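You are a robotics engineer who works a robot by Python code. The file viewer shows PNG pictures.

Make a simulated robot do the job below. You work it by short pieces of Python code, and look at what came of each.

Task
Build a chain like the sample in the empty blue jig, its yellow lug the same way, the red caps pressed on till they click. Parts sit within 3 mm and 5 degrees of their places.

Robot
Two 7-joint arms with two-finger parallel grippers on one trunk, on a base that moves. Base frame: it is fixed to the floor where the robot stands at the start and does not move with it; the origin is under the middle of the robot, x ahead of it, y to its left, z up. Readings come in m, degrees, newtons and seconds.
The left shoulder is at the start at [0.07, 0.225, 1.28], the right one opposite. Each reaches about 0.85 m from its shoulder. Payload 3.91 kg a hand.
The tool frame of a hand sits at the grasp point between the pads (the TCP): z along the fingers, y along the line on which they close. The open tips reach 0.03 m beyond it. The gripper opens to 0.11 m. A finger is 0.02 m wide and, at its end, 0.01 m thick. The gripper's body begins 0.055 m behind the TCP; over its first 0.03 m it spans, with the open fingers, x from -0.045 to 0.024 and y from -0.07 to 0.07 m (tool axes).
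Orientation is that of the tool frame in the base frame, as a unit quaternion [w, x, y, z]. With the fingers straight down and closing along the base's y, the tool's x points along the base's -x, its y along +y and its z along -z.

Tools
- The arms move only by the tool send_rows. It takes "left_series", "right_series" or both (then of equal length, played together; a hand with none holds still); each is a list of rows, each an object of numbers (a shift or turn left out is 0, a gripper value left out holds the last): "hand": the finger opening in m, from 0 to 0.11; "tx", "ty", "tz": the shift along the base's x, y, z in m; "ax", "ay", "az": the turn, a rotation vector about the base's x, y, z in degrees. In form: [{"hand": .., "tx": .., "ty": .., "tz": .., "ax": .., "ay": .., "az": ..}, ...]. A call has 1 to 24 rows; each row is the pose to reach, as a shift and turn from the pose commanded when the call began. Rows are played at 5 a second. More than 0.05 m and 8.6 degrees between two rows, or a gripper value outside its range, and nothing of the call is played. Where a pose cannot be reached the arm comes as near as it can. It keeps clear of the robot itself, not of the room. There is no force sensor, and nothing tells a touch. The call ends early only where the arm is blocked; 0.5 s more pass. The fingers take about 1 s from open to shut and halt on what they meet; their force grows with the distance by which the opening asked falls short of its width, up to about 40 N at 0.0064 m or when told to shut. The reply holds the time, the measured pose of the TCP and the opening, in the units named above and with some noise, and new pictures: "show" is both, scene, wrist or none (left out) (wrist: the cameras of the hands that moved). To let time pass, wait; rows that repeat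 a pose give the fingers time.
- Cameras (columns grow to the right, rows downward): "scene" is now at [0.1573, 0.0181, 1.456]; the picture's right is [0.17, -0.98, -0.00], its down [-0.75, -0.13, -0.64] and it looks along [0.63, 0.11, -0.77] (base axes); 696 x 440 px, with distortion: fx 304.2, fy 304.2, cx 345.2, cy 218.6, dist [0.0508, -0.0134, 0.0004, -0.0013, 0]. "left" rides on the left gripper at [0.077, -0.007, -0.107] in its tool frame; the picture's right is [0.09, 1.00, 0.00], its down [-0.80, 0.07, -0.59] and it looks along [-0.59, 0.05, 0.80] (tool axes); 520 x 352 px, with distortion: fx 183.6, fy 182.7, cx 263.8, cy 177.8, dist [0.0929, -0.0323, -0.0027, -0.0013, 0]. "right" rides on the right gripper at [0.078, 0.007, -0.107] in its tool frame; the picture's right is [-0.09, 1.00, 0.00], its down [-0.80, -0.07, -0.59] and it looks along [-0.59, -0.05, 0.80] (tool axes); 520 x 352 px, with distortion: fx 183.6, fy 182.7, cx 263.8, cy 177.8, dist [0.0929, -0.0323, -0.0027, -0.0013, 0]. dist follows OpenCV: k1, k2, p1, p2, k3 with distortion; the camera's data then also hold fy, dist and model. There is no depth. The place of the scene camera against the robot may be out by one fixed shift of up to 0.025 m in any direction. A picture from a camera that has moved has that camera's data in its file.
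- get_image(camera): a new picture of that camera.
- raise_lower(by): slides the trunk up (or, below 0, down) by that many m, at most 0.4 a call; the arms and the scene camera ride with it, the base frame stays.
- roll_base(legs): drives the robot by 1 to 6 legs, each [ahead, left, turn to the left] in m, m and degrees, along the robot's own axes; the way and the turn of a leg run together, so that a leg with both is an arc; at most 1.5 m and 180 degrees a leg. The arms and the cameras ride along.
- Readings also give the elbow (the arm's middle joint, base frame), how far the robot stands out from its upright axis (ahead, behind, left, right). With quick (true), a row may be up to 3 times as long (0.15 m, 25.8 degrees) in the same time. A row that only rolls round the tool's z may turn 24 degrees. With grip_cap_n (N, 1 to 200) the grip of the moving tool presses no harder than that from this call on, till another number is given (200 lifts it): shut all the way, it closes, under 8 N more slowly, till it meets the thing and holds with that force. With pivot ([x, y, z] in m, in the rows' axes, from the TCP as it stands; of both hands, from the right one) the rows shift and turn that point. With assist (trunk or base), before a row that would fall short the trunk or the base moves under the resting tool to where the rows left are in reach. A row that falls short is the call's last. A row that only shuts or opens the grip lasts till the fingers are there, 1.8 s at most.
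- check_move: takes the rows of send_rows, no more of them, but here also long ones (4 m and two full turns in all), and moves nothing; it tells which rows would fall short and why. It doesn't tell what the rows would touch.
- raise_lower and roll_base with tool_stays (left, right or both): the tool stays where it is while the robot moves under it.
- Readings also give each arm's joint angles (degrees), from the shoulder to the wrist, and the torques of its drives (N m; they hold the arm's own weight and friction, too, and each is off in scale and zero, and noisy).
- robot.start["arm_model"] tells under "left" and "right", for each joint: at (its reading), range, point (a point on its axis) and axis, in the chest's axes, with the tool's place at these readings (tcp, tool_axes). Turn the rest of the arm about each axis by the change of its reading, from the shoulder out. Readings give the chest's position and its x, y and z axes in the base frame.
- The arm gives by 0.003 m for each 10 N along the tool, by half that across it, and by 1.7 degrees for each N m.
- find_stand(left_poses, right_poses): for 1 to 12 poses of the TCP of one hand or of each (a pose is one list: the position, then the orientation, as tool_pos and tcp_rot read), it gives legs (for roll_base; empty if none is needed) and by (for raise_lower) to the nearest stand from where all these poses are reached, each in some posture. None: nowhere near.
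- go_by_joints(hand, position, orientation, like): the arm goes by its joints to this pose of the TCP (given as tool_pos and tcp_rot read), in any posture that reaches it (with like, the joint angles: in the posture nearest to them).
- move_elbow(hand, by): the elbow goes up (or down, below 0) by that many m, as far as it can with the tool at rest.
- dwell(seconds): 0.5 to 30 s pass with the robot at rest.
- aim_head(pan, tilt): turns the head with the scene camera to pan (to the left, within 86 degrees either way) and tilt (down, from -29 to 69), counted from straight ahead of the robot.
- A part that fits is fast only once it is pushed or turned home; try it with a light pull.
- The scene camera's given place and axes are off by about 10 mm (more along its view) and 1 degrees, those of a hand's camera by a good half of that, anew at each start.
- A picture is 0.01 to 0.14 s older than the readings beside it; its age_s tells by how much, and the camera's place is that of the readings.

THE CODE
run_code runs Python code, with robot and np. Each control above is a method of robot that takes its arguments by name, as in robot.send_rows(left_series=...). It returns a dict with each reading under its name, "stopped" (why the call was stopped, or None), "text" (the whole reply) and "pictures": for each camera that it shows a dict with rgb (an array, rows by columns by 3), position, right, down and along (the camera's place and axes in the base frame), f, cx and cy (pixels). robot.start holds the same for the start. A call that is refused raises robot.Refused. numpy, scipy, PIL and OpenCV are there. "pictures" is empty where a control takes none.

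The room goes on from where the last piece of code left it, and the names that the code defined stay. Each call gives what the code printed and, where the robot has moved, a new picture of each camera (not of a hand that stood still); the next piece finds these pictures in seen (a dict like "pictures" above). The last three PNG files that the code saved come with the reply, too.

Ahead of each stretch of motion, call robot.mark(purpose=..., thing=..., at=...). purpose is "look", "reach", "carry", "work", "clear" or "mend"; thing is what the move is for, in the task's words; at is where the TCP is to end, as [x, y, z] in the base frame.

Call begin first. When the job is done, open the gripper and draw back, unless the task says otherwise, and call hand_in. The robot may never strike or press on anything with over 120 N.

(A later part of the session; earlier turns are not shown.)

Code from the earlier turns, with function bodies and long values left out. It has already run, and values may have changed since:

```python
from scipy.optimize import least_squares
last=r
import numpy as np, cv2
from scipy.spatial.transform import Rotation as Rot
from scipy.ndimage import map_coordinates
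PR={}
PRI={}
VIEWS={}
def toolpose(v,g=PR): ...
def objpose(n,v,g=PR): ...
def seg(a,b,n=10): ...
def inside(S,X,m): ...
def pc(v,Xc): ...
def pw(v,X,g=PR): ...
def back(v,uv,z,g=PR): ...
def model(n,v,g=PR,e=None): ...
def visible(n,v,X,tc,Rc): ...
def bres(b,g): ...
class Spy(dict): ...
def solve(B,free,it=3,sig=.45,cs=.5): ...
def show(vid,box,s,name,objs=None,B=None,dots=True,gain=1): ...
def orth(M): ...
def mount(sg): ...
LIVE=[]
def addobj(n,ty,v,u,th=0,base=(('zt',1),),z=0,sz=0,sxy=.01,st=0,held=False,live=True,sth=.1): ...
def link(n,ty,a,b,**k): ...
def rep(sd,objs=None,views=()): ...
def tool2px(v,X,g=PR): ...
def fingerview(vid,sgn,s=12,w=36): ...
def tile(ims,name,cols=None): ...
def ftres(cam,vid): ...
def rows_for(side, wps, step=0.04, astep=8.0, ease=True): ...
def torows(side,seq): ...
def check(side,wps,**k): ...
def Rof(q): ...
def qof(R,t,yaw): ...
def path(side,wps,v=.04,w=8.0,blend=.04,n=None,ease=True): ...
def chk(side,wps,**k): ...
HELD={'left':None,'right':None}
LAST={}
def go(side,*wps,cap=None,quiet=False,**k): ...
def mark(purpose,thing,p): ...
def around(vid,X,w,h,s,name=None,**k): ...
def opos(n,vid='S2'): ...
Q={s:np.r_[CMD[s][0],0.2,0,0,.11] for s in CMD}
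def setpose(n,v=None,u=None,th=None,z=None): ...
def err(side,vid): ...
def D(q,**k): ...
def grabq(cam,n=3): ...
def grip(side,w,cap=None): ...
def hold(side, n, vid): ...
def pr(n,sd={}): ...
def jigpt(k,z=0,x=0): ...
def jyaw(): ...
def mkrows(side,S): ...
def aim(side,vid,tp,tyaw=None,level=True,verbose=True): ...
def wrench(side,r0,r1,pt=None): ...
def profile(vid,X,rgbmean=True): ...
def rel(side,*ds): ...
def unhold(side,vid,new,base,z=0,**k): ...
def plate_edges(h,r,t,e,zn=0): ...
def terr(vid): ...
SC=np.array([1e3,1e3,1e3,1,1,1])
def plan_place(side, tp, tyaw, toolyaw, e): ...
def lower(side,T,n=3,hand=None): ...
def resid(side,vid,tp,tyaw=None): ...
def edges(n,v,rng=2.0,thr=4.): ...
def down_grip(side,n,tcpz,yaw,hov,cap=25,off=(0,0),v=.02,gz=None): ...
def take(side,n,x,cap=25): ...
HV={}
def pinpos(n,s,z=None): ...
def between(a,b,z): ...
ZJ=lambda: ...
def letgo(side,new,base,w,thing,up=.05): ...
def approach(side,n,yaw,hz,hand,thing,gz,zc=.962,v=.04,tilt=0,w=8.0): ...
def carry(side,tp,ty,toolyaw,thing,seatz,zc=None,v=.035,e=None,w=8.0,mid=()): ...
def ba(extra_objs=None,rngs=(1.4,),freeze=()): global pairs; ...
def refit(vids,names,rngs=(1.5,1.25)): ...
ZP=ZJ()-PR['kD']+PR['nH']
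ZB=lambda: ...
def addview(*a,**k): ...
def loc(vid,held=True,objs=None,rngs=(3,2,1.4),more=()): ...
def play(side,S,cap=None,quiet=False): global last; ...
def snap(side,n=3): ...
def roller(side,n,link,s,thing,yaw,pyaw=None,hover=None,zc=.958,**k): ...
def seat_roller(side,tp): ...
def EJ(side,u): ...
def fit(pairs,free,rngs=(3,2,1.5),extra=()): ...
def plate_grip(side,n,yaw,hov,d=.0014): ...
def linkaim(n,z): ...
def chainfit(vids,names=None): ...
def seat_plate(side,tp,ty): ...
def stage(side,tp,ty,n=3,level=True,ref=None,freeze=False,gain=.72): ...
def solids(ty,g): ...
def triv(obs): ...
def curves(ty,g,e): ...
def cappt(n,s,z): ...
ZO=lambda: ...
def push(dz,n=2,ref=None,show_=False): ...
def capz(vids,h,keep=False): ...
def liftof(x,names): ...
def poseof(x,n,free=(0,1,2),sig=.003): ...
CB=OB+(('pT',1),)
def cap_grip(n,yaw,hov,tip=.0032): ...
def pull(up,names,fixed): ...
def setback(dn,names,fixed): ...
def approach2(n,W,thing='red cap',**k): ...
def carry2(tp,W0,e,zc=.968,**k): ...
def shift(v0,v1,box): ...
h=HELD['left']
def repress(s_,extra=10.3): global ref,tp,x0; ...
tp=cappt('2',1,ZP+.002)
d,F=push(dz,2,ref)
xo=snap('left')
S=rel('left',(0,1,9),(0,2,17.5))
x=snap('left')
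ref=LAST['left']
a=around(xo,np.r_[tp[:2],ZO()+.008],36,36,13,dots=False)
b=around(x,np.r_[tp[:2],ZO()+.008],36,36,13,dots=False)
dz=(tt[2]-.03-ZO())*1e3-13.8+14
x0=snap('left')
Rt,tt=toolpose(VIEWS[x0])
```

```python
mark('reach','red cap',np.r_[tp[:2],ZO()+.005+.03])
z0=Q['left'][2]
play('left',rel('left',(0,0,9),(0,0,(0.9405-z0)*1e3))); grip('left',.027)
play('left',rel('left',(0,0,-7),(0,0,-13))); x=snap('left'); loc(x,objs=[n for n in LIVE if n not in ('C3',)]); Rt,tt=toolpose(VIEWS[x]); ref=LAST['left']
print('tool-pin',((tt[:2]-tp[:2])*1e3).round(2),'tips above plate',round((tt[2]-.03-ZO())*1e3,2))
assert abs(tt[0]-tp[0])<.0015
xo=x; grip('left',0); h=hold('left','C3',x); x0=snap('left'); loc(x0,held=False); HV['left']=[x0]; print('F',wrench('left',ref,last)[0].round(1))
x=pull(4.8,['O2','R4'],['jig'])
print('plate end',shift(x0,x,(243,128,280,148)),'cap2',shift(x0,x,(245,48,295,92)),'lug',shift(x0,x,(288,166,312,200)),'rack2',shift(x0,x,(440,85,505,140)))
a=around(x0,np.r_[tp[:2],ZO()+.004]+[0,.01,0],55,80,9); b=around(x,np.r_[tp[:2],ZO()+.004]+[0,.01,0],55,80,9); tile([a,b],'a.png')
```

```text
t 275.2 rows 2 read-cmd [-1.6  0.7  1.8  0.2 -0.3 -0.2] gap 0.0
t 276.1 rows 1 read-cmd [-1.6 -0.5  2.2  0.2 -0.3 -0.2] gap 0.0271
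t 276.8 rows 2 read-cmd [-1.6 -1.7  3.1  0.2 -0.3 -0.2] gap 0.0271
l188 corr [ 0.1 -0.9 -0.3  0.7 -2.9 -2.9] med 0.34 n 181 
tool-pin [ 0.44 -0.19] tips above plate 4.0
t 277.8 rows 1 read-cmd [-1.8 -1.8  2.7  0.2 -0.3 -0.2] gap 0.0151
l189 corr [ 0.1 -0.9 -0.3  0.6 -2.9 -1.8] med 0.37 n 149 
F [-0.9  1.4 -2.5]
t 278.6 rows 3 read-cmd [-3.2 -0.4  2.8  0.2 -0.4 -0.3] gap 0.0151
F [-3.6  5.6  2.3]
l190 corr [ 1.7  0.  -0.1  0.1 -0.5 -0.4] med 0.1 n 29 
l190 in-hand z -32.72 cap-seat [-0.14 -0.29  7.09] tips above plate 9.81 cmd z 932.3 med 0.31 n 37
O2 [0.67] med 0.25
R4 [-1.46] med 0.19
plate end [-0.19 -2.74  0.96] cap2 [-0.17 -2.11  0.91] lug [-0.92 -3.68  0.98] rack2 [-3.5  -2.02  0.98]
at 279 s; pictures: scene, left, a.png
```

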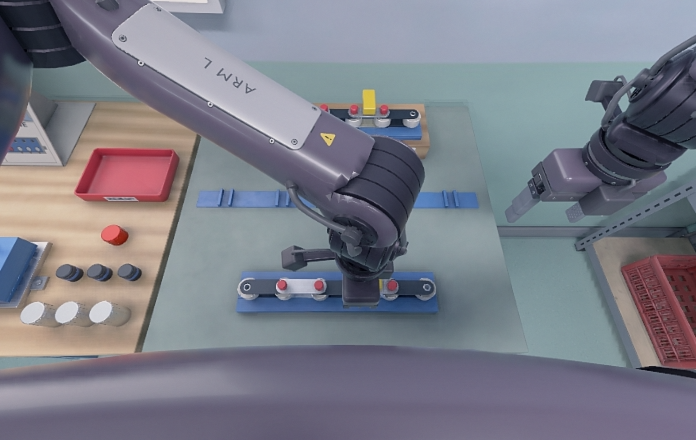

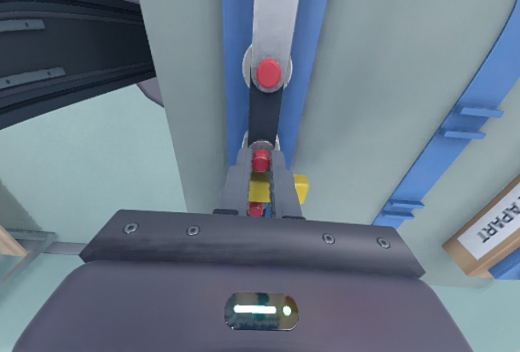

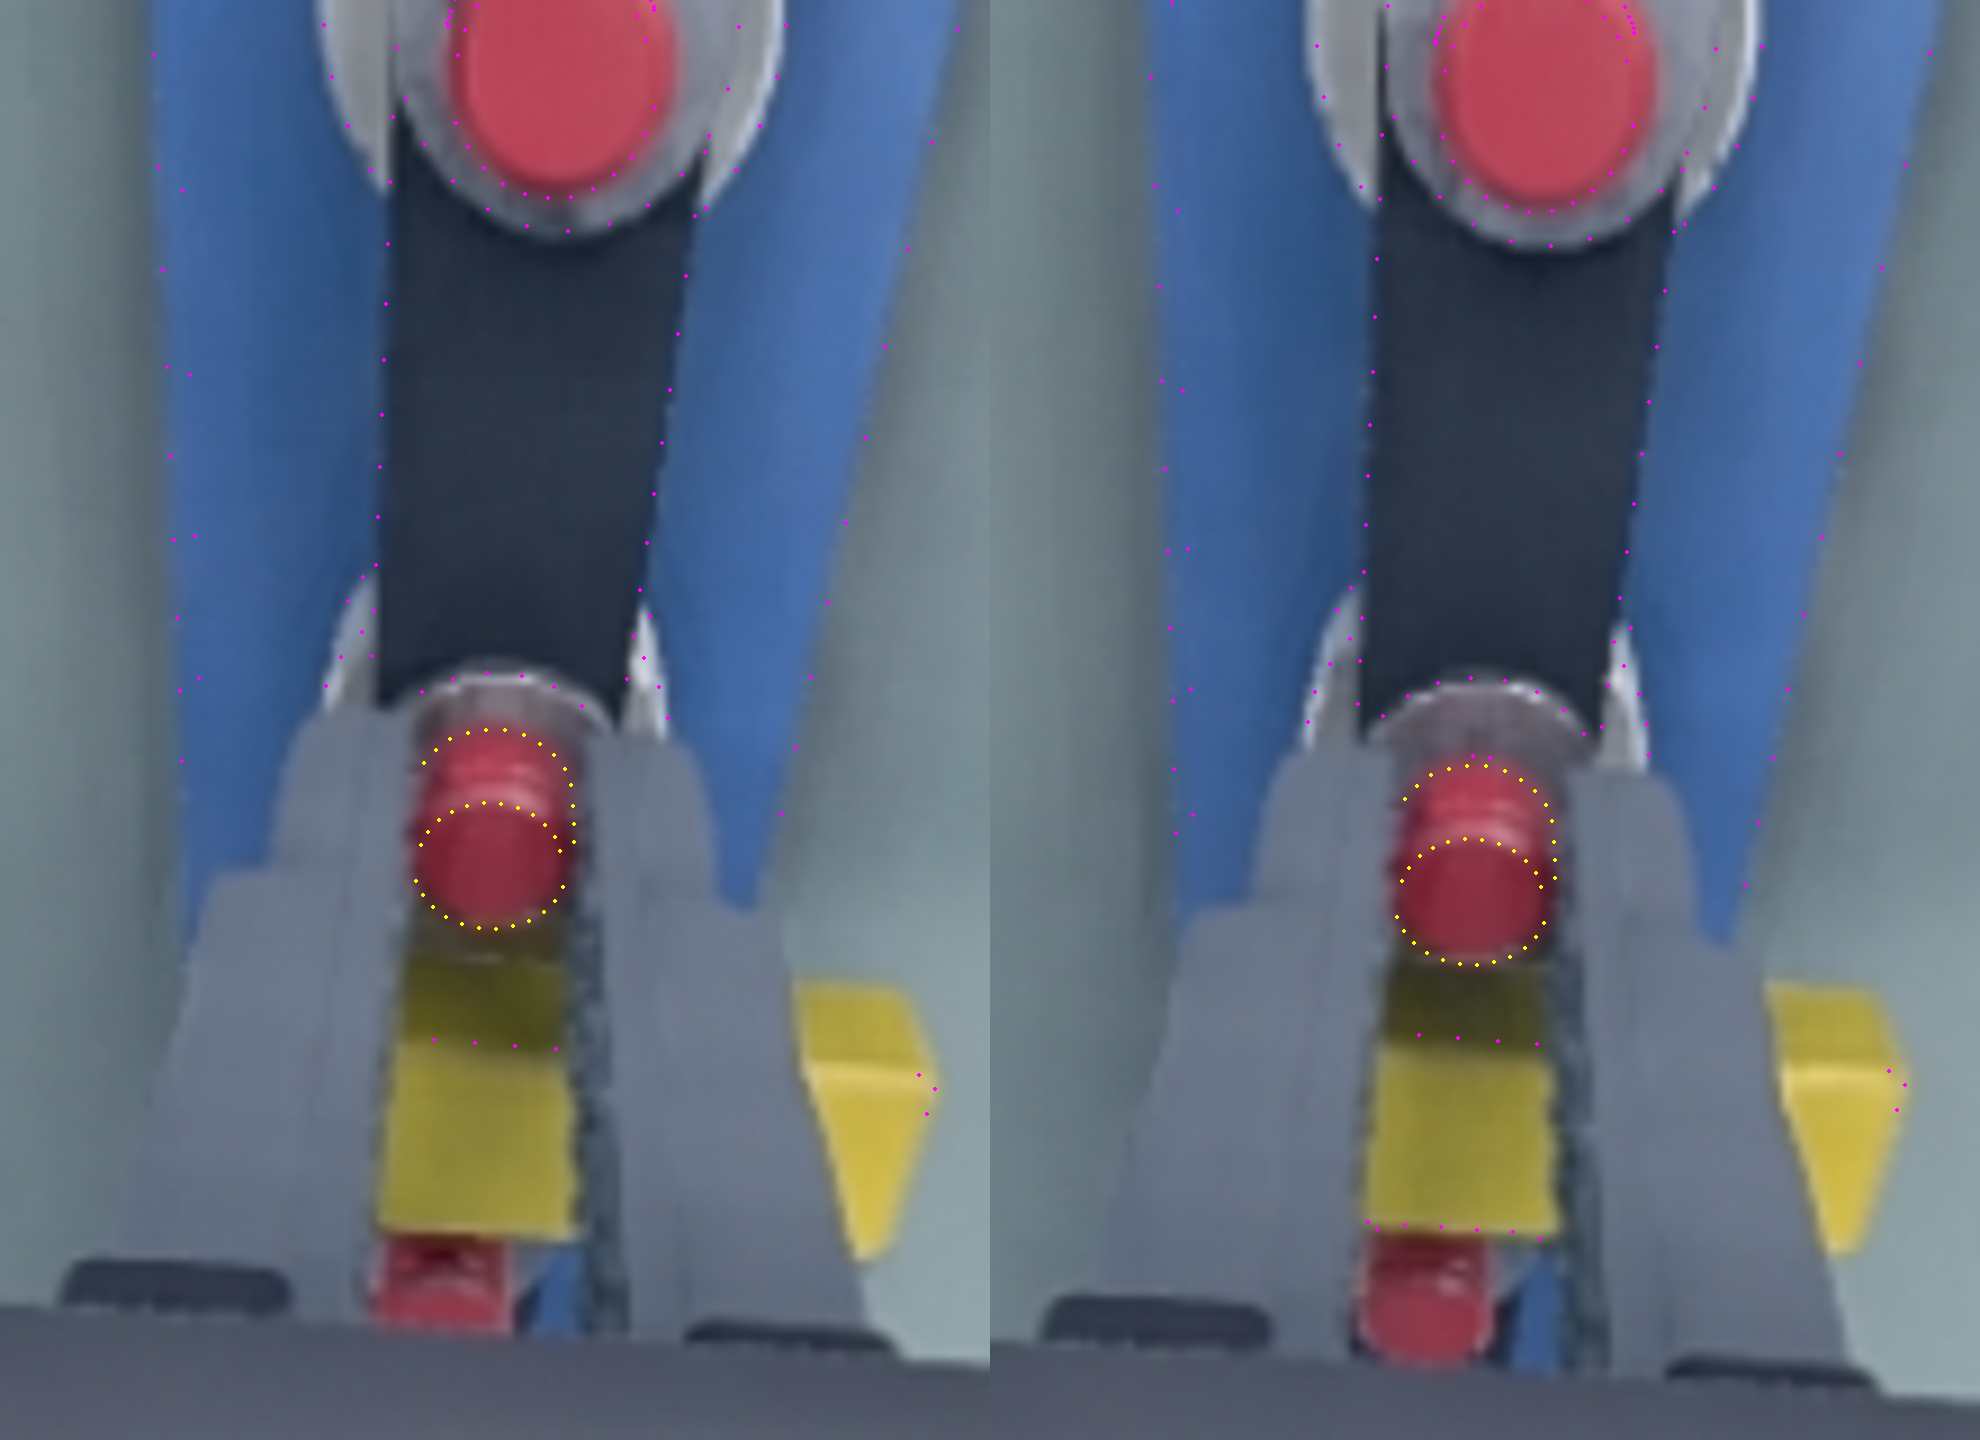

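```python
ims=[]
for v,pins in (('l134',[('1',1),('2',1)]),('l148',[('2',1),('2',-1)]),('l141',[('1',1),('2',1)])):
    for n,s_ in pins:
        X=pinpos('G'+n,s_,ZO()+.004)
        ims.append(around(v,X,22,22,10,dots=False))
tile(ims,'a.png',cols=4)
ims=[]
for v,pins in (('l134',[('1',1),('2',1)]),('l148',[('2',1),('2',-1)]),('l141',[('1',1),('2',1)])):
    for n,s_ in pins:
        X=pinpos('G'+n,s_,ZO()+.004)
        ims.append(around(v,X,22,22,10))
tile(ims,'b.png',cols=4)
for v in ('l133','l134','l135','l141','l146','l147','l148','l152'): liftof(v,['O1','G1','O2','G2','P2'])
```

```text
l133 O1 +0.20(49) G1 -0.03(20) O2 +0.94(92) G2 +0.56(24) P2 +1.50(20)
l134 O1 +0.02(42) G1 +0.07(20) O2 +0.91(91) G2 +0.27(23) P2 +1.21(20)
l135 O1 +0.14(45) G1 +0.04(19) O2 +0.92(92) G2 +0.17(23) P2 +1.28(20)
l141 O1 +0.10(48) G1 -0.58(18) O2 +0.65(95) G2 +0.24(24) P2 +1.18(19)
l146 O1 +0.32(42) G1 +0.24(13) O2 +0.49(78) G2 +0.10(24) P2 +1.09(25)
l147 O1 -0.25(36) G1 -0.01(9) O2 +0.59(80) G2 +0.20(21) P2 +1.24(25)
l148 O1 +1.09(29) G1 +0.11(9) O2 +0.51(79) G2 +0.22(21) P2 +1.10(25)
l152 O1 +0.22(33) G1 -0.21(9) O2 +0.34(76) G2 +0.20(23) P2 +0.92(25)
at 279 s; pictures: a.png, b.png
```

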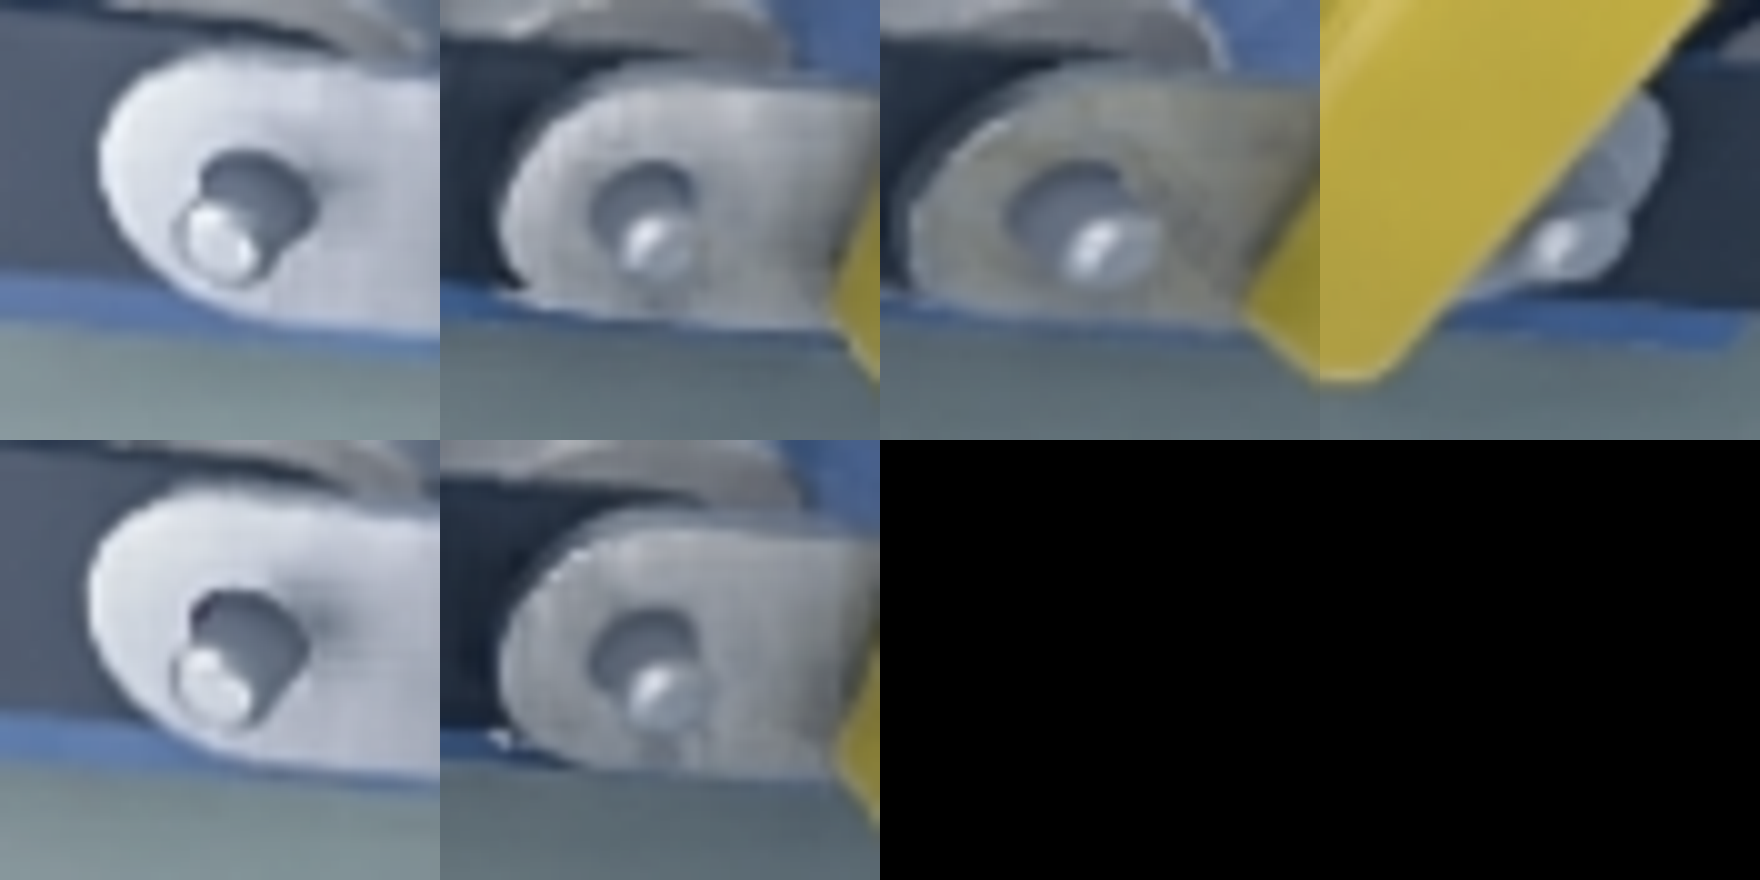

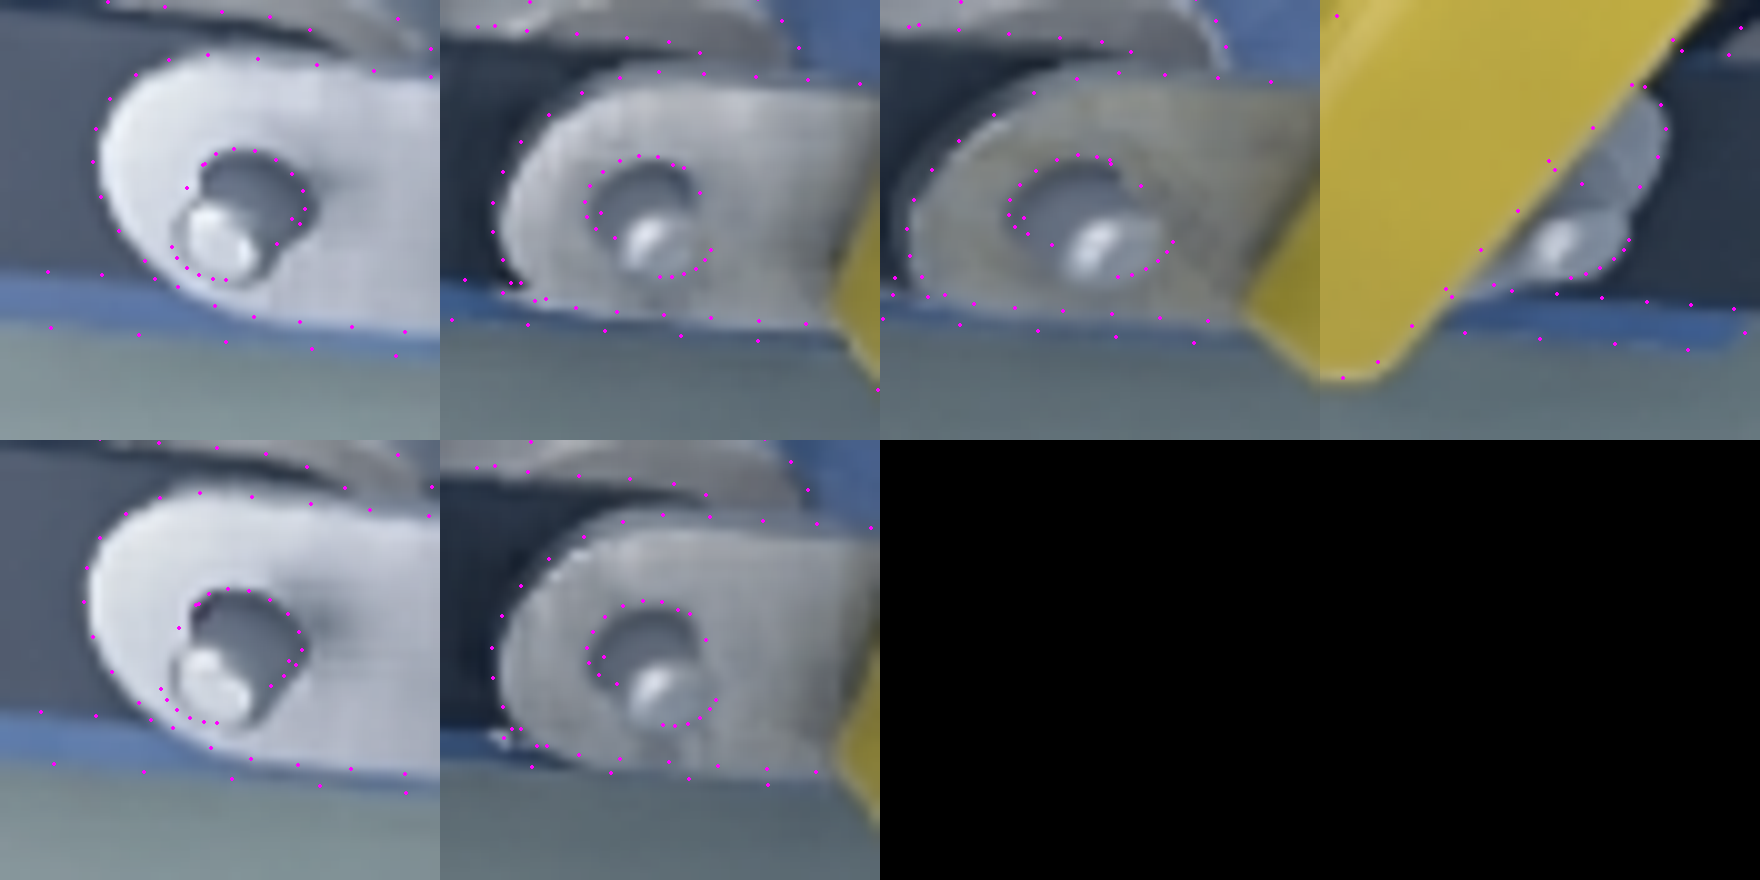

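```python
def repress(s_,extra=9.0,up=15):
    global tp,ref,x0
    h=HELD['left']; capz(HV['left'][-1:],h,keep=True); PRI[h+'.2']=(PR[h+'.2'],.0004); HV['left']=HV['left'][-1:]
    mark('mend','red cap',np.r_[tp[:2],ZO()-PR[h+'.2']])
    play('left',rel('left',(0,0,up/2),(0,0,up)))
    x=snap('left'); loc(x,held=False); chainfit([x],names=['G2','O2','R3','R4','P2','O1','C2']); HV['left'].append(x); tp=cappt('2',s_,ZP+.002); aim('left',x,tp)
    d,F=stage('left',tp,None,2,freeze=True,gain=.4); ref=LAST['left']
    assert np.hypot(*d[:2])<.9
    mark('work','red cap',np.r_[tp[:2],ZO()-PR[h+'.2']])
    dz=d[2]+(tp[2]-ZO()-.0014)*1e3+extra
    play('left',rel('left',*[(0,0,-dz*f) for f in (.22,.44,.65,.84,1)])); print('F',wrench('left',ref,last)[0].round(1))
    x0=snap('left'); loc(x0,held=False); HV['left'].append(x0); capz([x0],h); print('err',(terr(x0)*SC).round(2))
def cmp4(x0,x): print('plate end',shift(x0,x,(243,128,280,148)),'cap',shift(x0,x,(252,152,270,174)),'cap2',shift(x0,x,(245,48,295,92)),'lug',shift(x0,x,(288,166,312,200)),'rack2',shift(x0,x,(440,85,505,140)))
def gentle(e=1.0):
    up=terr(x0)[2]*1e3-e-.3
    mark('work','red cap',Q['left'][:3]+[0,0,up*1e-3])
    play('left',rel('left',(0,0,up*.45),(0,0,up*.75),(0,0,up*.92),(0,0,up))); print('F',wrench('left',ref,last)[0].round(1))
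    x=snap('left'); loc(x,held=False); HV['left'].append(x); capz([x],HELD['left']); print('err',(terr(x)*SC).round(2)); cmp4(x0,x); return x
repress(1); x=gentle()
a=around(x0,np.r_[tp[:2],ZO()+.004],36,40,12); b=around(x,np.r_[tp[:2],ZO()+.004],36,40,12); tile([a,b],'a.png')
```

```text
l190 in-hand z -32.72 cap-seat [-0.14 -0.29  7.09] tips above plate 9.81 cmd z 932.3 med 0.31 n 37
t 279.5 rows 2 read-cmd [-1.9 -0.   3.1  0.2 -0.4 -0.4] gap 0.0151
l191 corr [ 1.4 -0.8 -0.6 -0.5 -1.4  0.1] med 0.37 n 207 
chain 0.23 G2(490.3,-106.0,0.2) O2(490.6,-104.5,0.3) R3(489.0,-10.7,0.0) R4(489.7,-73.9,0.0) P2(489.6,-42.0,0.5) O1(490.3,20.5,-0.5) C2(489.7,-11.1,0.0)
part - target: mm [ 0.4   0.05 11.09] yaw -0.0 tilt [-0.06  0.12] | tool-cmd [-1.06 -1.44  2.34  0.08 -0.24 -0.17]
t 280.1 rows 2 read-cmd [-0.5 -0.3  2.5  0.2 -0.3 -0.4] gap 0.0151
l192 corr [ 1.  -1.7 -0.1  0.3 -0.5 -0.5] med 0.17 n 170 
part - target: mm [-0.11 -0.02 -0.91] yaw -0.0 tilt [-0.04  0.21] | tool-cmd [-1.34 -1.49  1.42  0.09 -0.24 -0.31]
F [-0.9 -4.6 -1.5]
t 281.3 rows 5 read-cmd [-2.9 -0.1 11.4  0.1 -0.2 -0.2] gap 0.0151
F [-3.1  7.7 26.1]
l193 corr [ 0.5 -1.7 -0.8 -0.3 -0.8 -0.2] med 0.2 n 150 
l193 in-hand z -32.72 cap-seat [-0.43 -0.04  0.86] tips above plate 3.58 cmd z 919.2 med 0.31 n 37
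err [-1.81 -1.52  9.89  0.02 -0.26 -0.03]
t 282.2 rows 4 read-cmd [-2.7 -0.2  3.   0.2 -0.3 -0.3] gap 0.0151
F [ 0.2  0.9 -1.7]
l194 corr [ 0.7 -0.9 -0.4 -0.1 -0.9 -0.1] med 0.19 n 151 
l194 in-hand z -32.72 cap-seat [-0.35 -0.2   0.78] tips above plate 3.50 cmd z 927.8 med 0.35 n 37
err [-1.6  -1.7   1.22  0.07 -0.28 -0.26]
plate end [-0.02 -0.14  0.99] cap [ 0.04 -0.02  0.99] cap2 [ 0.08 -0.34  0.99] lug [-0.03 -0.06  1.  ] rack2 [0.3  0.19 1.  ]
at 282 s; pictures: scene, left, a.png
```

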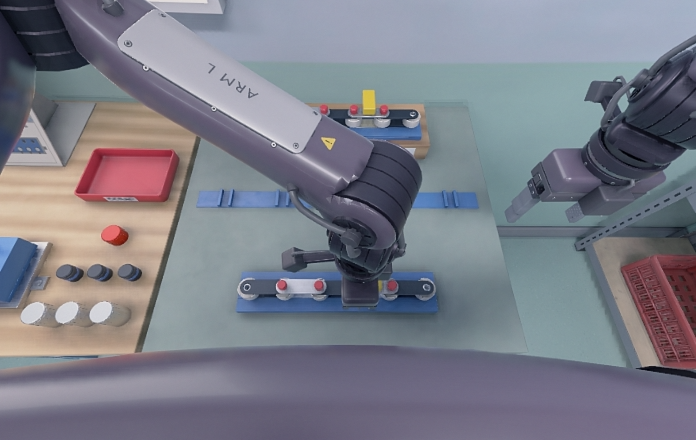

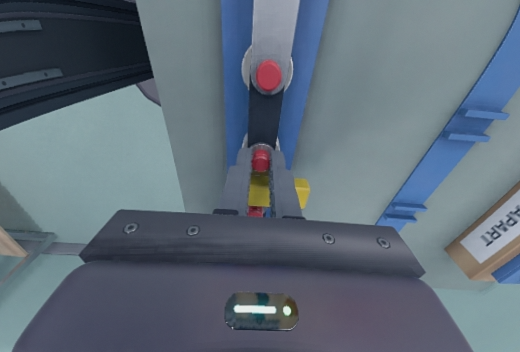

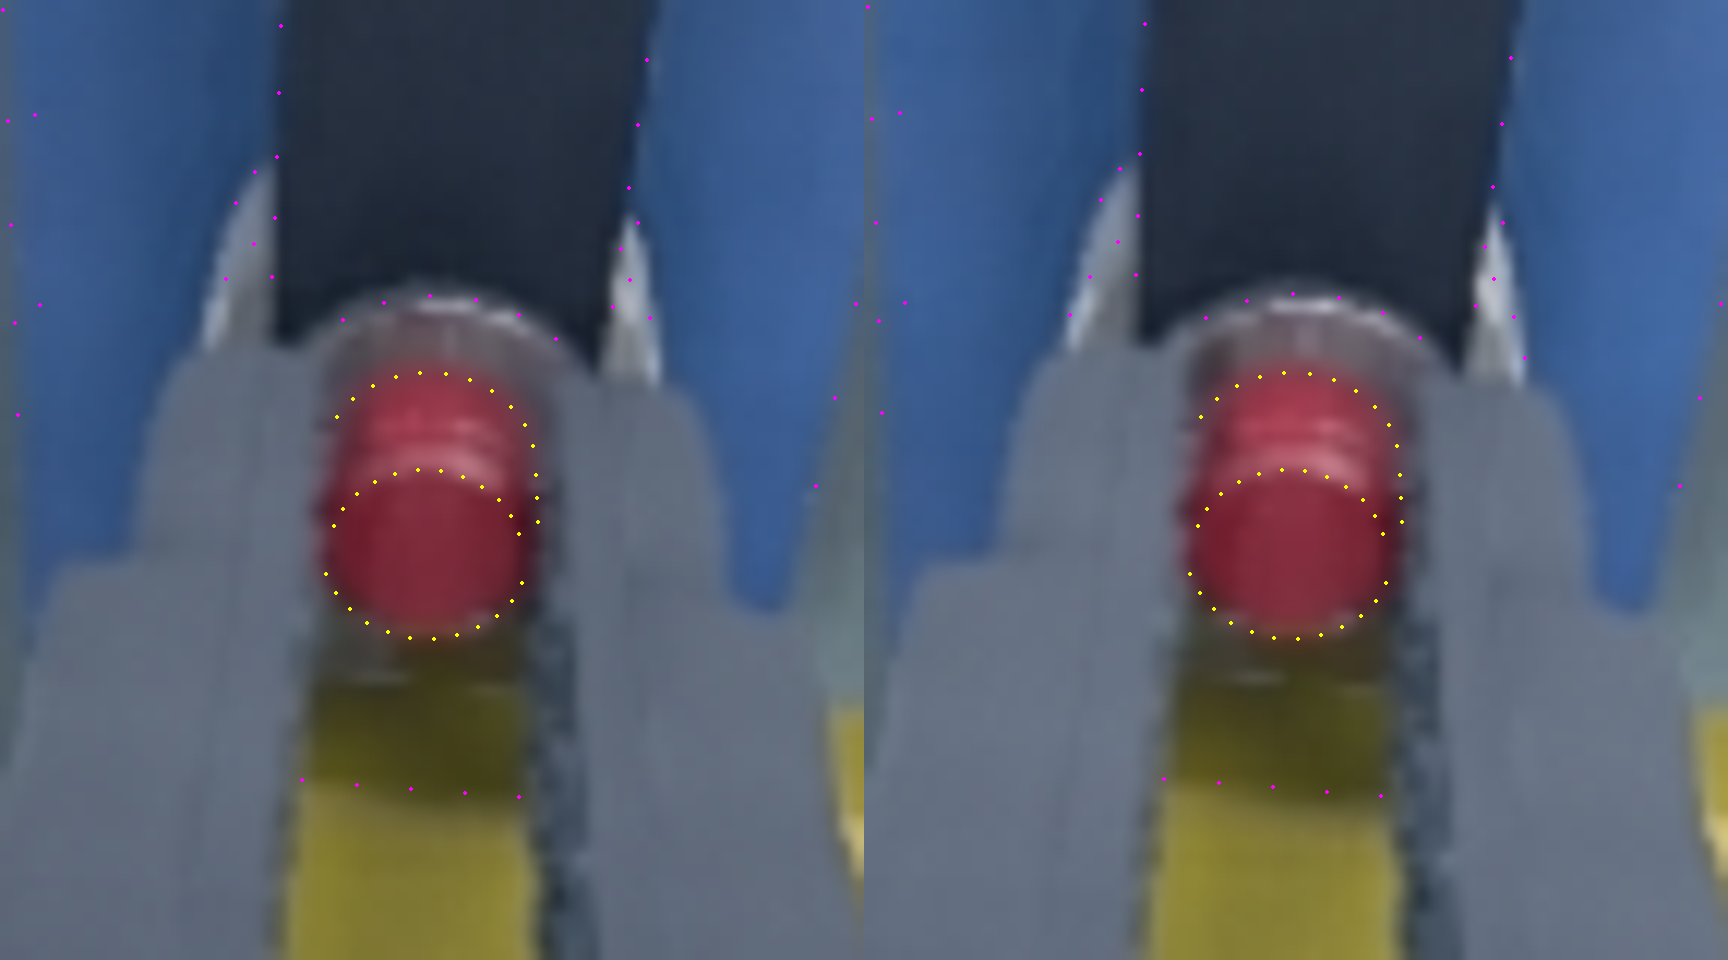

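```python
def step(up):
    play('left',rel('left',(0,0,up/2),(0,0,up))); print('F',wrench('left',ref,last)[0].round(1))
    x=snap('left'); loc(x,held=False); HV['left'].append(x); capz([x],HELD['left']); print('err',(terr(x)*SC).round(2)); cmp4(x0,x); return x
x=step(1.2)
Fs=[wrench('left',ref,robot.get_image(camera='left'))[0] for i in range(6)]; print(np.mean(Fs,0).round(1),np.std(Fs,0).round(1))
```

```text
t 282.8 rows 2 read-cmd [-1.3 -0.8  1.5  0.2 -0.4 -0.3] gap 0.0151
F [ 0.1  2.8 -3.4]
l195 corr [ 0.1 -1.5 -1.3 -0.1 -0.4 -2.8] med 0.29 n 150 
l195 in-hand z -32.68 cap-seat [-0.04 -0.54  0.81] tips above plate 3.49 cmd z 929.0 med 0.32 n 36
err [-1.3  -2.04  0.01 -0.06 -0.29 -0.24]
plate end [ 0.11 -0.39  0.97] cap [0.   0.03 0.99] cap2 [-0.53 -1.05  0.97] lug [0.15 0.37 0.97] rack2 [-0.48 -0.33  0.99]
Traceback (most recent call last):
  File "code109", line 5, in <module>
    Fs=[wrench('left',ref,robot.get_image(camera='left'))[0] for i in range(6)]; print(np.mean(Fs,0).round(1),np.std(Fs,0).round(1))
        ~~~~~~^^^^^^^^^^^^^^^^^^^^^^^^^^^^^^^^^^^^^^^^^^^
  File "code26", line 3, in wrench
    q=np.array(r1[side+'_joint angles']); T_,A,Jm,_=fkj(side,q); dt=-(np.array(r1[side+'_joint torques'])-np.array(r0[side+'_joint torques']))
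               ~~^^^^^^^^^^^^^^^^^^^^^^
KeyError: 'left_joint angles'
at 283 s; pictures: scene
```

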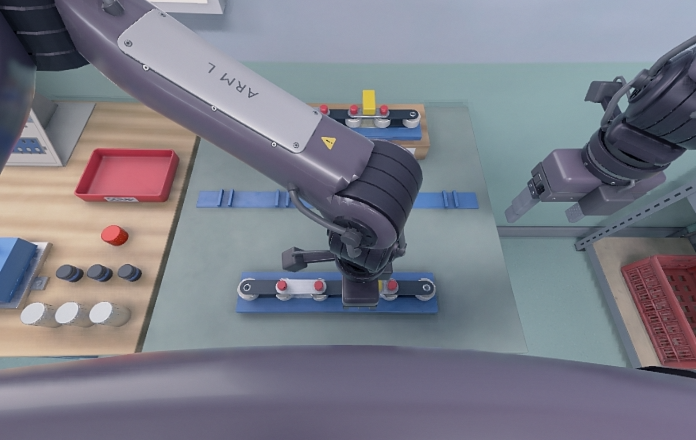

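```python
from scipy.ndimage import gaussian_filter
def gray(v): 
    im=np.asarray(VIEWS[v]['img'],np.float64); return im
def dense(v0,v1,regions,free=(0,1,2,3,4,5),pre=None):
    # rigid motion of scene points (table frame, about the cap) that explains v1 from v0, with the camera taken as still
    A=gaussian_filter(gray(v0),(.7,.7,0)); B=gaussian_filter(gray(v1),(.7,.7,0)); V=VIEWS[v0]; P=[];I=[];ID=[]
    for j,(box,z) in enumerate(regions):
        yy,xx=np.mgrid[box[1]:box[3],box[0]:box[2]]; uv=np.c_[xx.ravel(),yy.ravel()].astype(float)
        g=np.hypot(*np.gradient(A.mean(2)))[yy.ravel(),xx.ravel()]; k=g>np.percentile(g,70); uv=uv[k]
        P.append(back(V,uv,z)); I.append(A[uv[:,1].astype(int),uv[:,0].astype(int)]); ID.append(np.full(len(uv),j))
    P=np.vstack(P); I=np.vstack(I); ID=np.concatenate(ID); c=np.r_[tp[:2],ZO()]
    def f(p):
        d=np.zeros(6) if pre is None else pre.copy(); d[list(free)]+=p
        X=(P-c)@Rot.from_rotvec(np.radians(d[3:])).as_matrix().T+c+d[:3]*1e-3; uv=pw(V,X); uv=uv[0] if isinstance(uv,tuple) else uv
        J=np.stack([map_coordinates(B[...,k],[uv[:,1],uv[:,0]],order=1,mode='nearest') for k in range(3)],1)
        r=np.zeros_like(J)
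        for j in np.unique(ID):
            m=ID==j; r[m]=J[m]*I[m].mean(0)/J[m].mean(0)-I[m]
        return r.ravel()
    s=least_squares(f,np.zeros(len(free)),loss='soft_l1',f_scale=3,diff_step=None,x_scale=1,jac=lambda p:np.stack([(f(p+.05*e)-f(p-.05*e))/.1 for e in np.eye(len(p))],1))
    d=np.zeros(6) if pre is None else pre.copy(); d[list(free)]+=s.x; return d
zt=PR['zt']
BG=[((430,60,515,150),zt+.006),((385,150,470,222),zt+.006),((470,5,518,70),zt+.004),((214,5,232,150),zt+.012),((300,5,332,120),zt+.012),((140,20,200,200),zt),((460,180,518,260),zt+.03)]
for a_,b_ in (('l176','l177'),('l180','l181'),('l189','l190'),('l193','l194'),('l193','l195')):
    bg=dense(a_,b_,BG)
    pl=dense(a_,b_,[((246,136,278,149),ZO())],free=(0,1),pre=bg)-bg
    lug=dense(a_,b_,[((296,172,316,210),ZO()+.012),((252,180,268,208),ZO()+.016)],free=(0,1,2),pre=bg)-bg
    c2=dense(a_,b_,[((242,50,296,98),ZO())],free=(0,1,2),pre=bg)-bg
    print(a_,b_,'hand moved',(-bg).round(2),'| lug vs table',lug[:3].round(2),'| cap2 vs table',c2[:3].round(2),'| plate end',pl[:2].round(2))
a=show('l193',(220,30,330,230),6,None,dots=False); b=show('l195',(220,30,330,230),6,None,dots=False); tile([a,b],'a.png')
```

```text
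l176 l177 hand moved [ 0.68  0.93  5.03 -0.06  0.11  0.08] | lug vs table [0.44 0.95 0.02] | cap2 vs table [ 0.09  0.71 -0.75] | plate end [0.69 1.08]
l180 l181 hand moved [-0.27  0.91  6.   -0.12  0.1   0.06] | lug vs table [ 0.43 -1.31 -2.02] | cap2 vs table [-0.07  0.13  0.31] | plate end [-0.22  0.54]
l189 l190 hand moved [-0.71 -0.17  5.12  0.04  0.01 -0.02] | lug vs table [-0.79 -0.29 -0.61] | cap2 vs table [-0.68  0.3   0.19] | plate end [-0.82  0.08]
l193 l194 hand moved [ 0.09 -0.01  0.2  -0.01  0.17  0.02] | lug vs table [0.08 0.14 0.24] | cap2 vs table [0.07 0.1  0.01] | plate end [0.06 0.04]
l193 l195 hand moved [ 0.62 -0.01  0.66  0.05  0.18 -0.01] | lug vs table [ 1.11 -1.38 -1.01] | cap2 vs table [0.22 0.41 0.32] | plate end [0.69 0.07]
at 283 s; pictures: a.png
```

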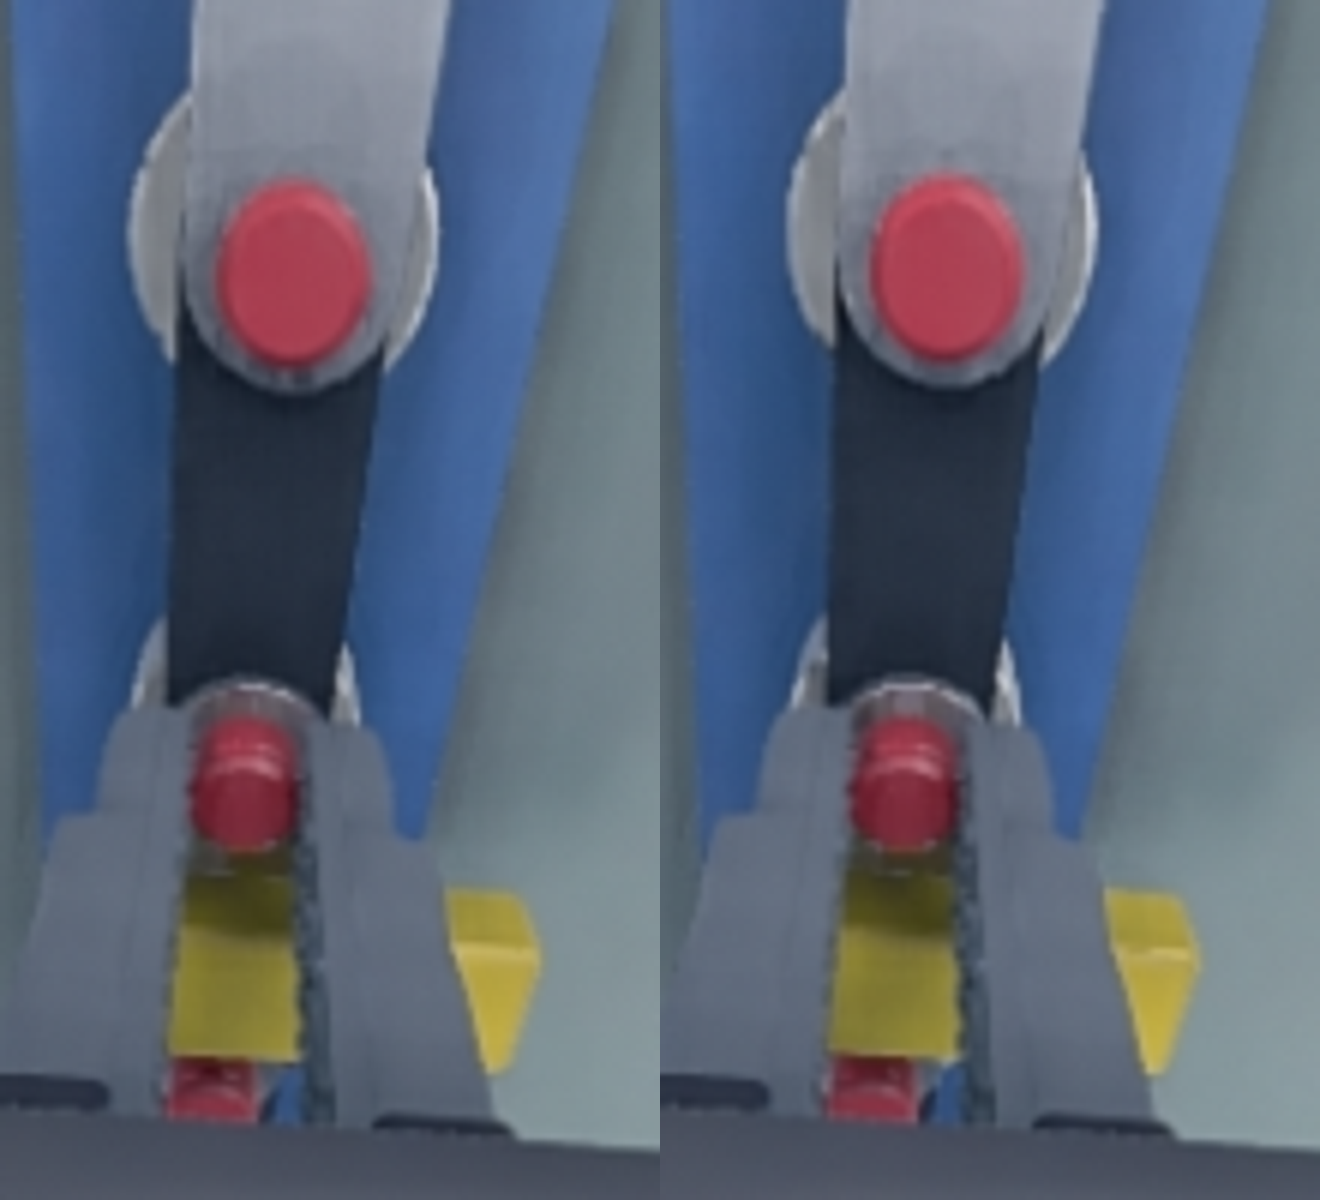

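```python
def rep4(a_,b_):
    bg=dense(a_,b_,BG)
    pl=dense(a_,b_,[((246,136,278,149),ZO())],free=(0,1),pre=bg)-bg
    lug=dense(a_,b_,[((252,180,268,214),ZO()+.016)],free=(0,1),pre=bg)-bg
    c2=dense(a_,b_,[((242,50,296,98),ZO())],free=(0,1,2),pre=bg)-bg
    print(a_,b_,'hand moved',(-bg).round(2),'| lug mid',lug[:2].round(2),'| cap2 vs table',c2[:3].round(2),'| plate end',pl[:2].round(2))
x=step(1.3); rep4(x0,x); rep4('l195',x)
a=show(x0,(220,30,330,230),6,None,dots=False); b=show(x,(220,30,330,230),6,None,dots=False); tile([a,b],'a.png')
```

```text
t 283.3 rows 2 read-cmd [-1.5 -0.7  0.3  0.2 -0.4 -0.3] gap 0.0151
F [-0.4  2.8 -6.6]
l196 corr [ 0.1 -1.5 -1.2  0.  -0.3 -2.8] med 0.28 n 151 
l196 in-hand z -32.72 cap-seat [-0.09 -0.49  0.85] tips above plate 3.58 cmd z 930.3 med 0.27 n 37
err [-1.36 -2.   -1.2  -0.07 -0.3  -0.23]
plate end [ 0.12 -0.38  0.98] cap [0.   0.   0.98] cap2 [-0.49 -1.    0.97] lug [0.13 0.33 0.96] rack2 [-0.67 -0.32  0.99]
l193 l196 hand moved [ 0.63  0.05  0.78 -0.    0.17 -0.01] | lug mid [ 0.57 -0.3 ] | cap2 vs table [0.25 0.5  0.48] | plate end [0.73 0.07]
l195 l196 hand moved [-0.07  0.01  0.    0.   -0.04  0.01] | lug mid [-0.06  0.02] | cap2 vs table [-0.04  0.01  0.07] | plate end [-0.06 -0.  ]
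at 283 s; pictures: scene, a.png
```

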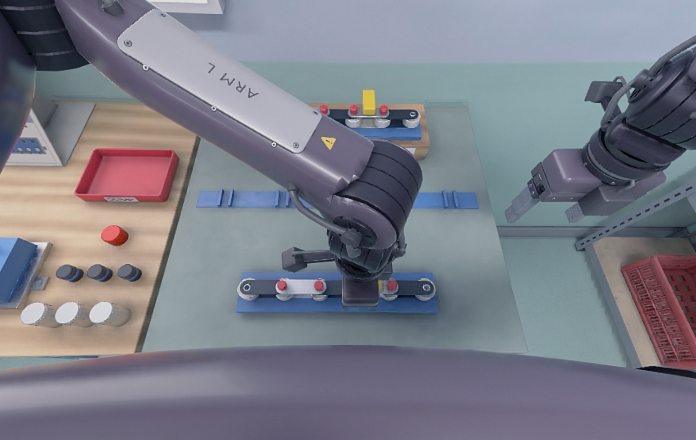

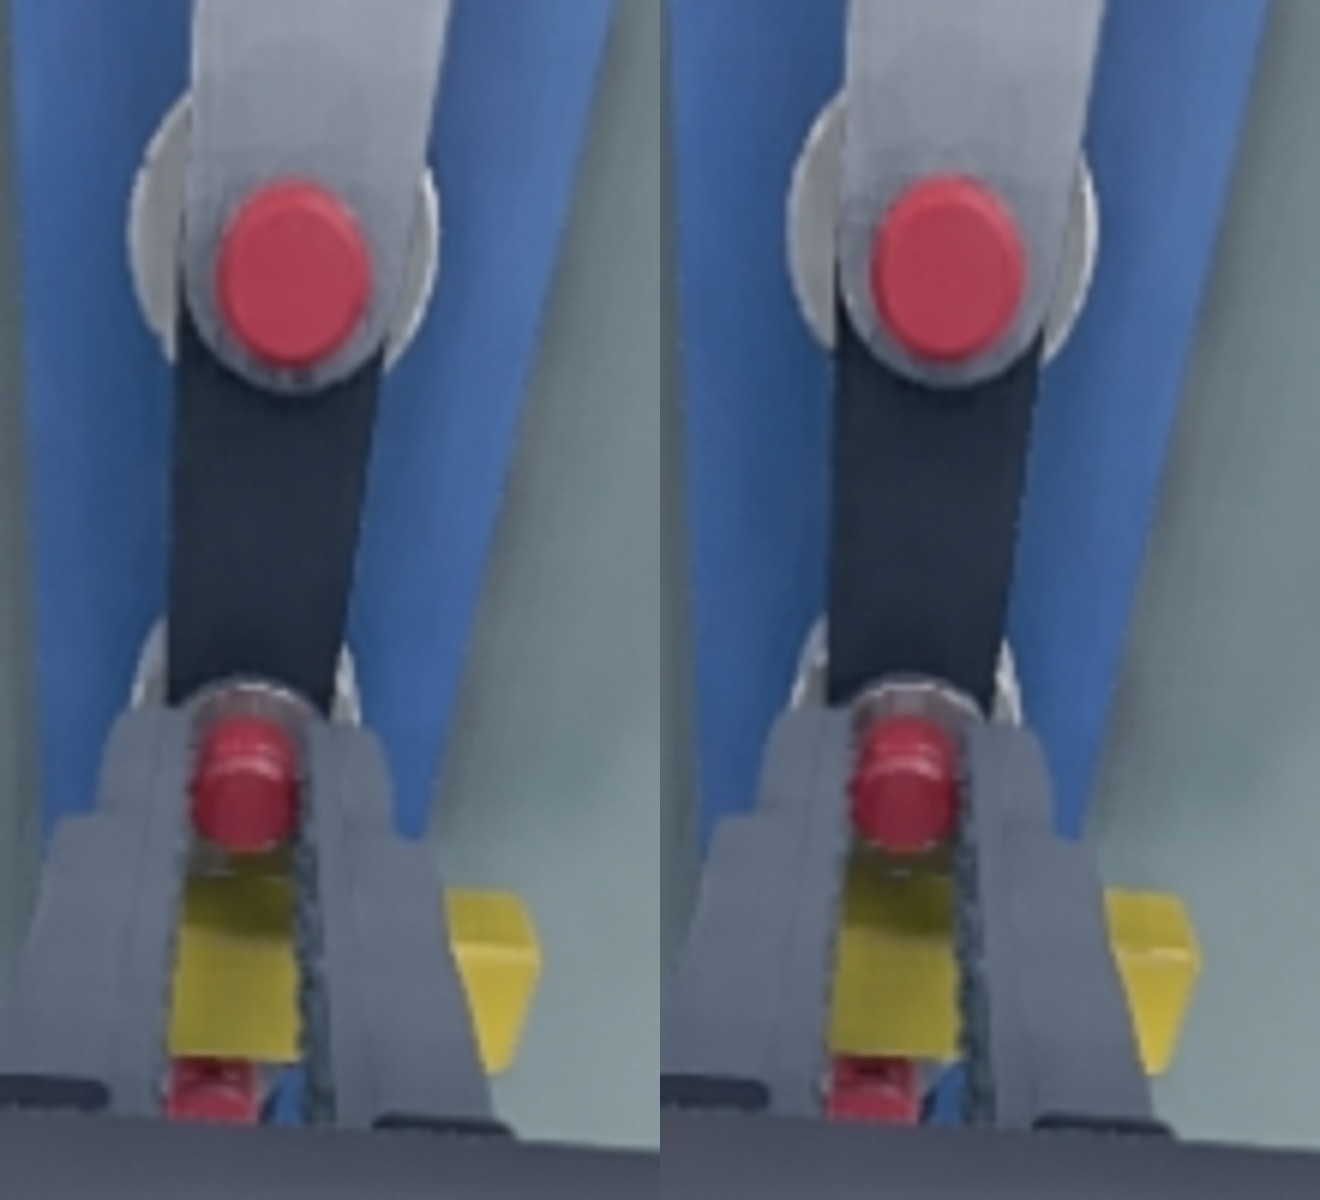

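```python
def inhand(a_,b_):
    # motion of the cap relative to the hand camera, along z only
    R,t=objpose(HELD['left'],VIEWS[a_]); uv=pw(VIEWS[a_],(t+[0,0,.012])[None]); uv=(uv[0] if isinstance(uv,tuple) else uv)[0]
    box=(int(uv[0])-7,int(uv[1])-11,int(uv[0])+8,int(uv[1])+12)
    return dense(a_,b_,[(box,t[2]+.012)],free=(2,))[2]
print('last cap, against the good press l193')
for a_ in ('l176','l180','l184','l189','l194','l196'):
    bg=-dense(a_,'l193',BG); s_=inhand('l193',a_)
    print(a_,'hand at l193 minus here',bg[:3].round(2),'cap higher in hand here by %.2f'%s_,'=> cap here higher than l193 by %.2f'%(-bg[2]+s_))
tp_keep=tp.copy(); tp=cappt('2',-1,ZO())
BG3=[((430,15,515,150),zt+.006),((385,130,470,222),zt+.006),((214,5,232,100),zt+.012),((300,5,332,95),zt+.012),((140,20,200,200),zt),((460,180,518,260),zt+.03)]
def inhand2(a_,b_):
    Rt,tt=toolpose(VIEWS[a_]); return dense(a_,b_,[((254,151,269,175),tt[2]-.018)],free=(2,))[2]
print('third cap, against the good press l165')
for a_ in ('l160','l161','l166','l167'):
    bg=-dense(a_,'l165',BG3); s_=inhand2('l165',a_)
    print(a_,'hand at l165 minus here',bg[:3].round(2),'cap higher in hand here by %.2f'%s_,'=> cap here higher than l165 by %.2f'%(-bg[2]+s_))
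tp=tp_keep
```

```text
last cap, against the good press l193
l176 hand at l193 minus here [-0.13  1.56 -0.41] cap higher in hand here by -2.97 => cap here higher than l193 by -2.56
l180 hand at l193 minus here [-0.72  1.73  2.4 ] cap higher in hand here by -0.51 => cap here higher than l193 by -2.92
l184 hand at l193 minus here [-1.1   1.79  1.31] cap higher in hand here by -0.45 => cap here higher than l193 by -1.76
l189 hand at l193 minus here [-0.75  0.32 -0.18] cap higher in hand here by -0.04 => cap here higher than l193 by 0.14
l194 hand at l193 minus here [-0.11 -0.03 -0.2 ] cap higher in hand here by -0.03 => cap here higher than l193 by 0.17
l196 hand at l193 minus here [-0.63 -0.03 -0.78] cap higher in hand here by 0.02 => cap here higher than l193 by 0.80
third cap, against the good press l165
l160 hand at l165 minus here [-0.11 -0.88 -2.86] cap higher in hand here by -2.11 => cap here higher than l165 by 0.75
l161 hand at l165 minus here [-0.05 -0.66 -1.48] cap higher in hand here by -1.02 => cap here higher than l165 by 0.47
l166 hand at l165 minus here [-0.56 -0.44 -2.29] cap higher in hand here by 0.40 => cap here higher than l165 by 2.69
l167 hand at l165 minus here [-0.33 -0.06  0.23] cap higher in hand here by 0.37 => cap here higher than l165 by 0.14
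at 283 s; pictures: none, as the robot has not moved
```

```python
W=[dict(z=.975),dict(v=.56,u=.10,z=1.01),dict(v=.60,u=.26,z=1.03)]
kk=dict(blend=.025,v=.045,w=8.0)
c=chk('left',W,**kk); print(c); assert c.startswith('every')
mark('clear','red cap',(.60,.26,1.03))
play('left',rel('left',(0,0,-1.8),(0,0,-3.3))); print('F',wrench('left',ref,last)[0].round(1))
x=snap('left'); loc(x,held=False); HV['left'].append(x); rep4('l193',x)
grip('left',.036); unhold('left',x,'C3',CB,z=.0009); xo=snap('left'); loc(xo,objs=[n for n in dict.fromkeys(LIVE) if n!='C3'])
go('left',*W,**kk)
xe=snap('left'); s=snap('scene')
LIVE[:]=list(dict.fromkeys(LIVE)); print(LIVE)
loc(s); loc(xe)
a=show(s,(230,250,450,320),8,None,dots=False); b=show(s,(230,82,450,152),8,None,dots=False); tile([b,a],'a.png',cols=1)
show(xe,(0,0,520,352),3,'b.png',dots=False)
```

```text
every row is in reach
t 283.9 rows 2 read-cmd [-1.6 -0.4  3.   0.2 -0.4 -0.3] gap 0.0151
F [-1.5  3.9  4.2]
l197 corr [ 0.2 -1.9  0.1 -0.3 -0.5 -3. ] med 0.27 n 147 
l193 l197 hand moved [0.63 0.03 0.27 0.03 0.18 0.03] | lug mid [ 0.58 -0.02] | cap2 vs table [0.21 0.19 0.01] | plate end [0.58 0.15]
t 284.9 rows 1 read-cmd [-1.3 -0.5  3.1  0.2 -0.4 -0.3] gap 0.0356
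l198 corr [ 0.  -1.9  0.1 -0.1 -0.8 -4.6] med 0.29 n 191 
t 288.1 rows 10 read-cmd [-4.2  0.4  4.3  0.2 -0.1 -0.1] gap 0.0356
['jig', 'G2', 'G1', 'B1', 'B2', 'B3', 'R3', 'R2', 'R1', 'R4', 'R5', 'R6', 'P3', 'P1', 'P2', 'O1', 'O2', 'C2', 'C1', 'C4', 'C3']
s200 corr [-0.1 -0.5  0.2  0.6  0.1 -0. ] med 0.22 n 773 
l199 corr [ 0.9 -0.6 -0.1 -0.2 -0.7  0.9] med 0.21 n 38
at 288 s; pictures: scene, left, a.png, b.png
```

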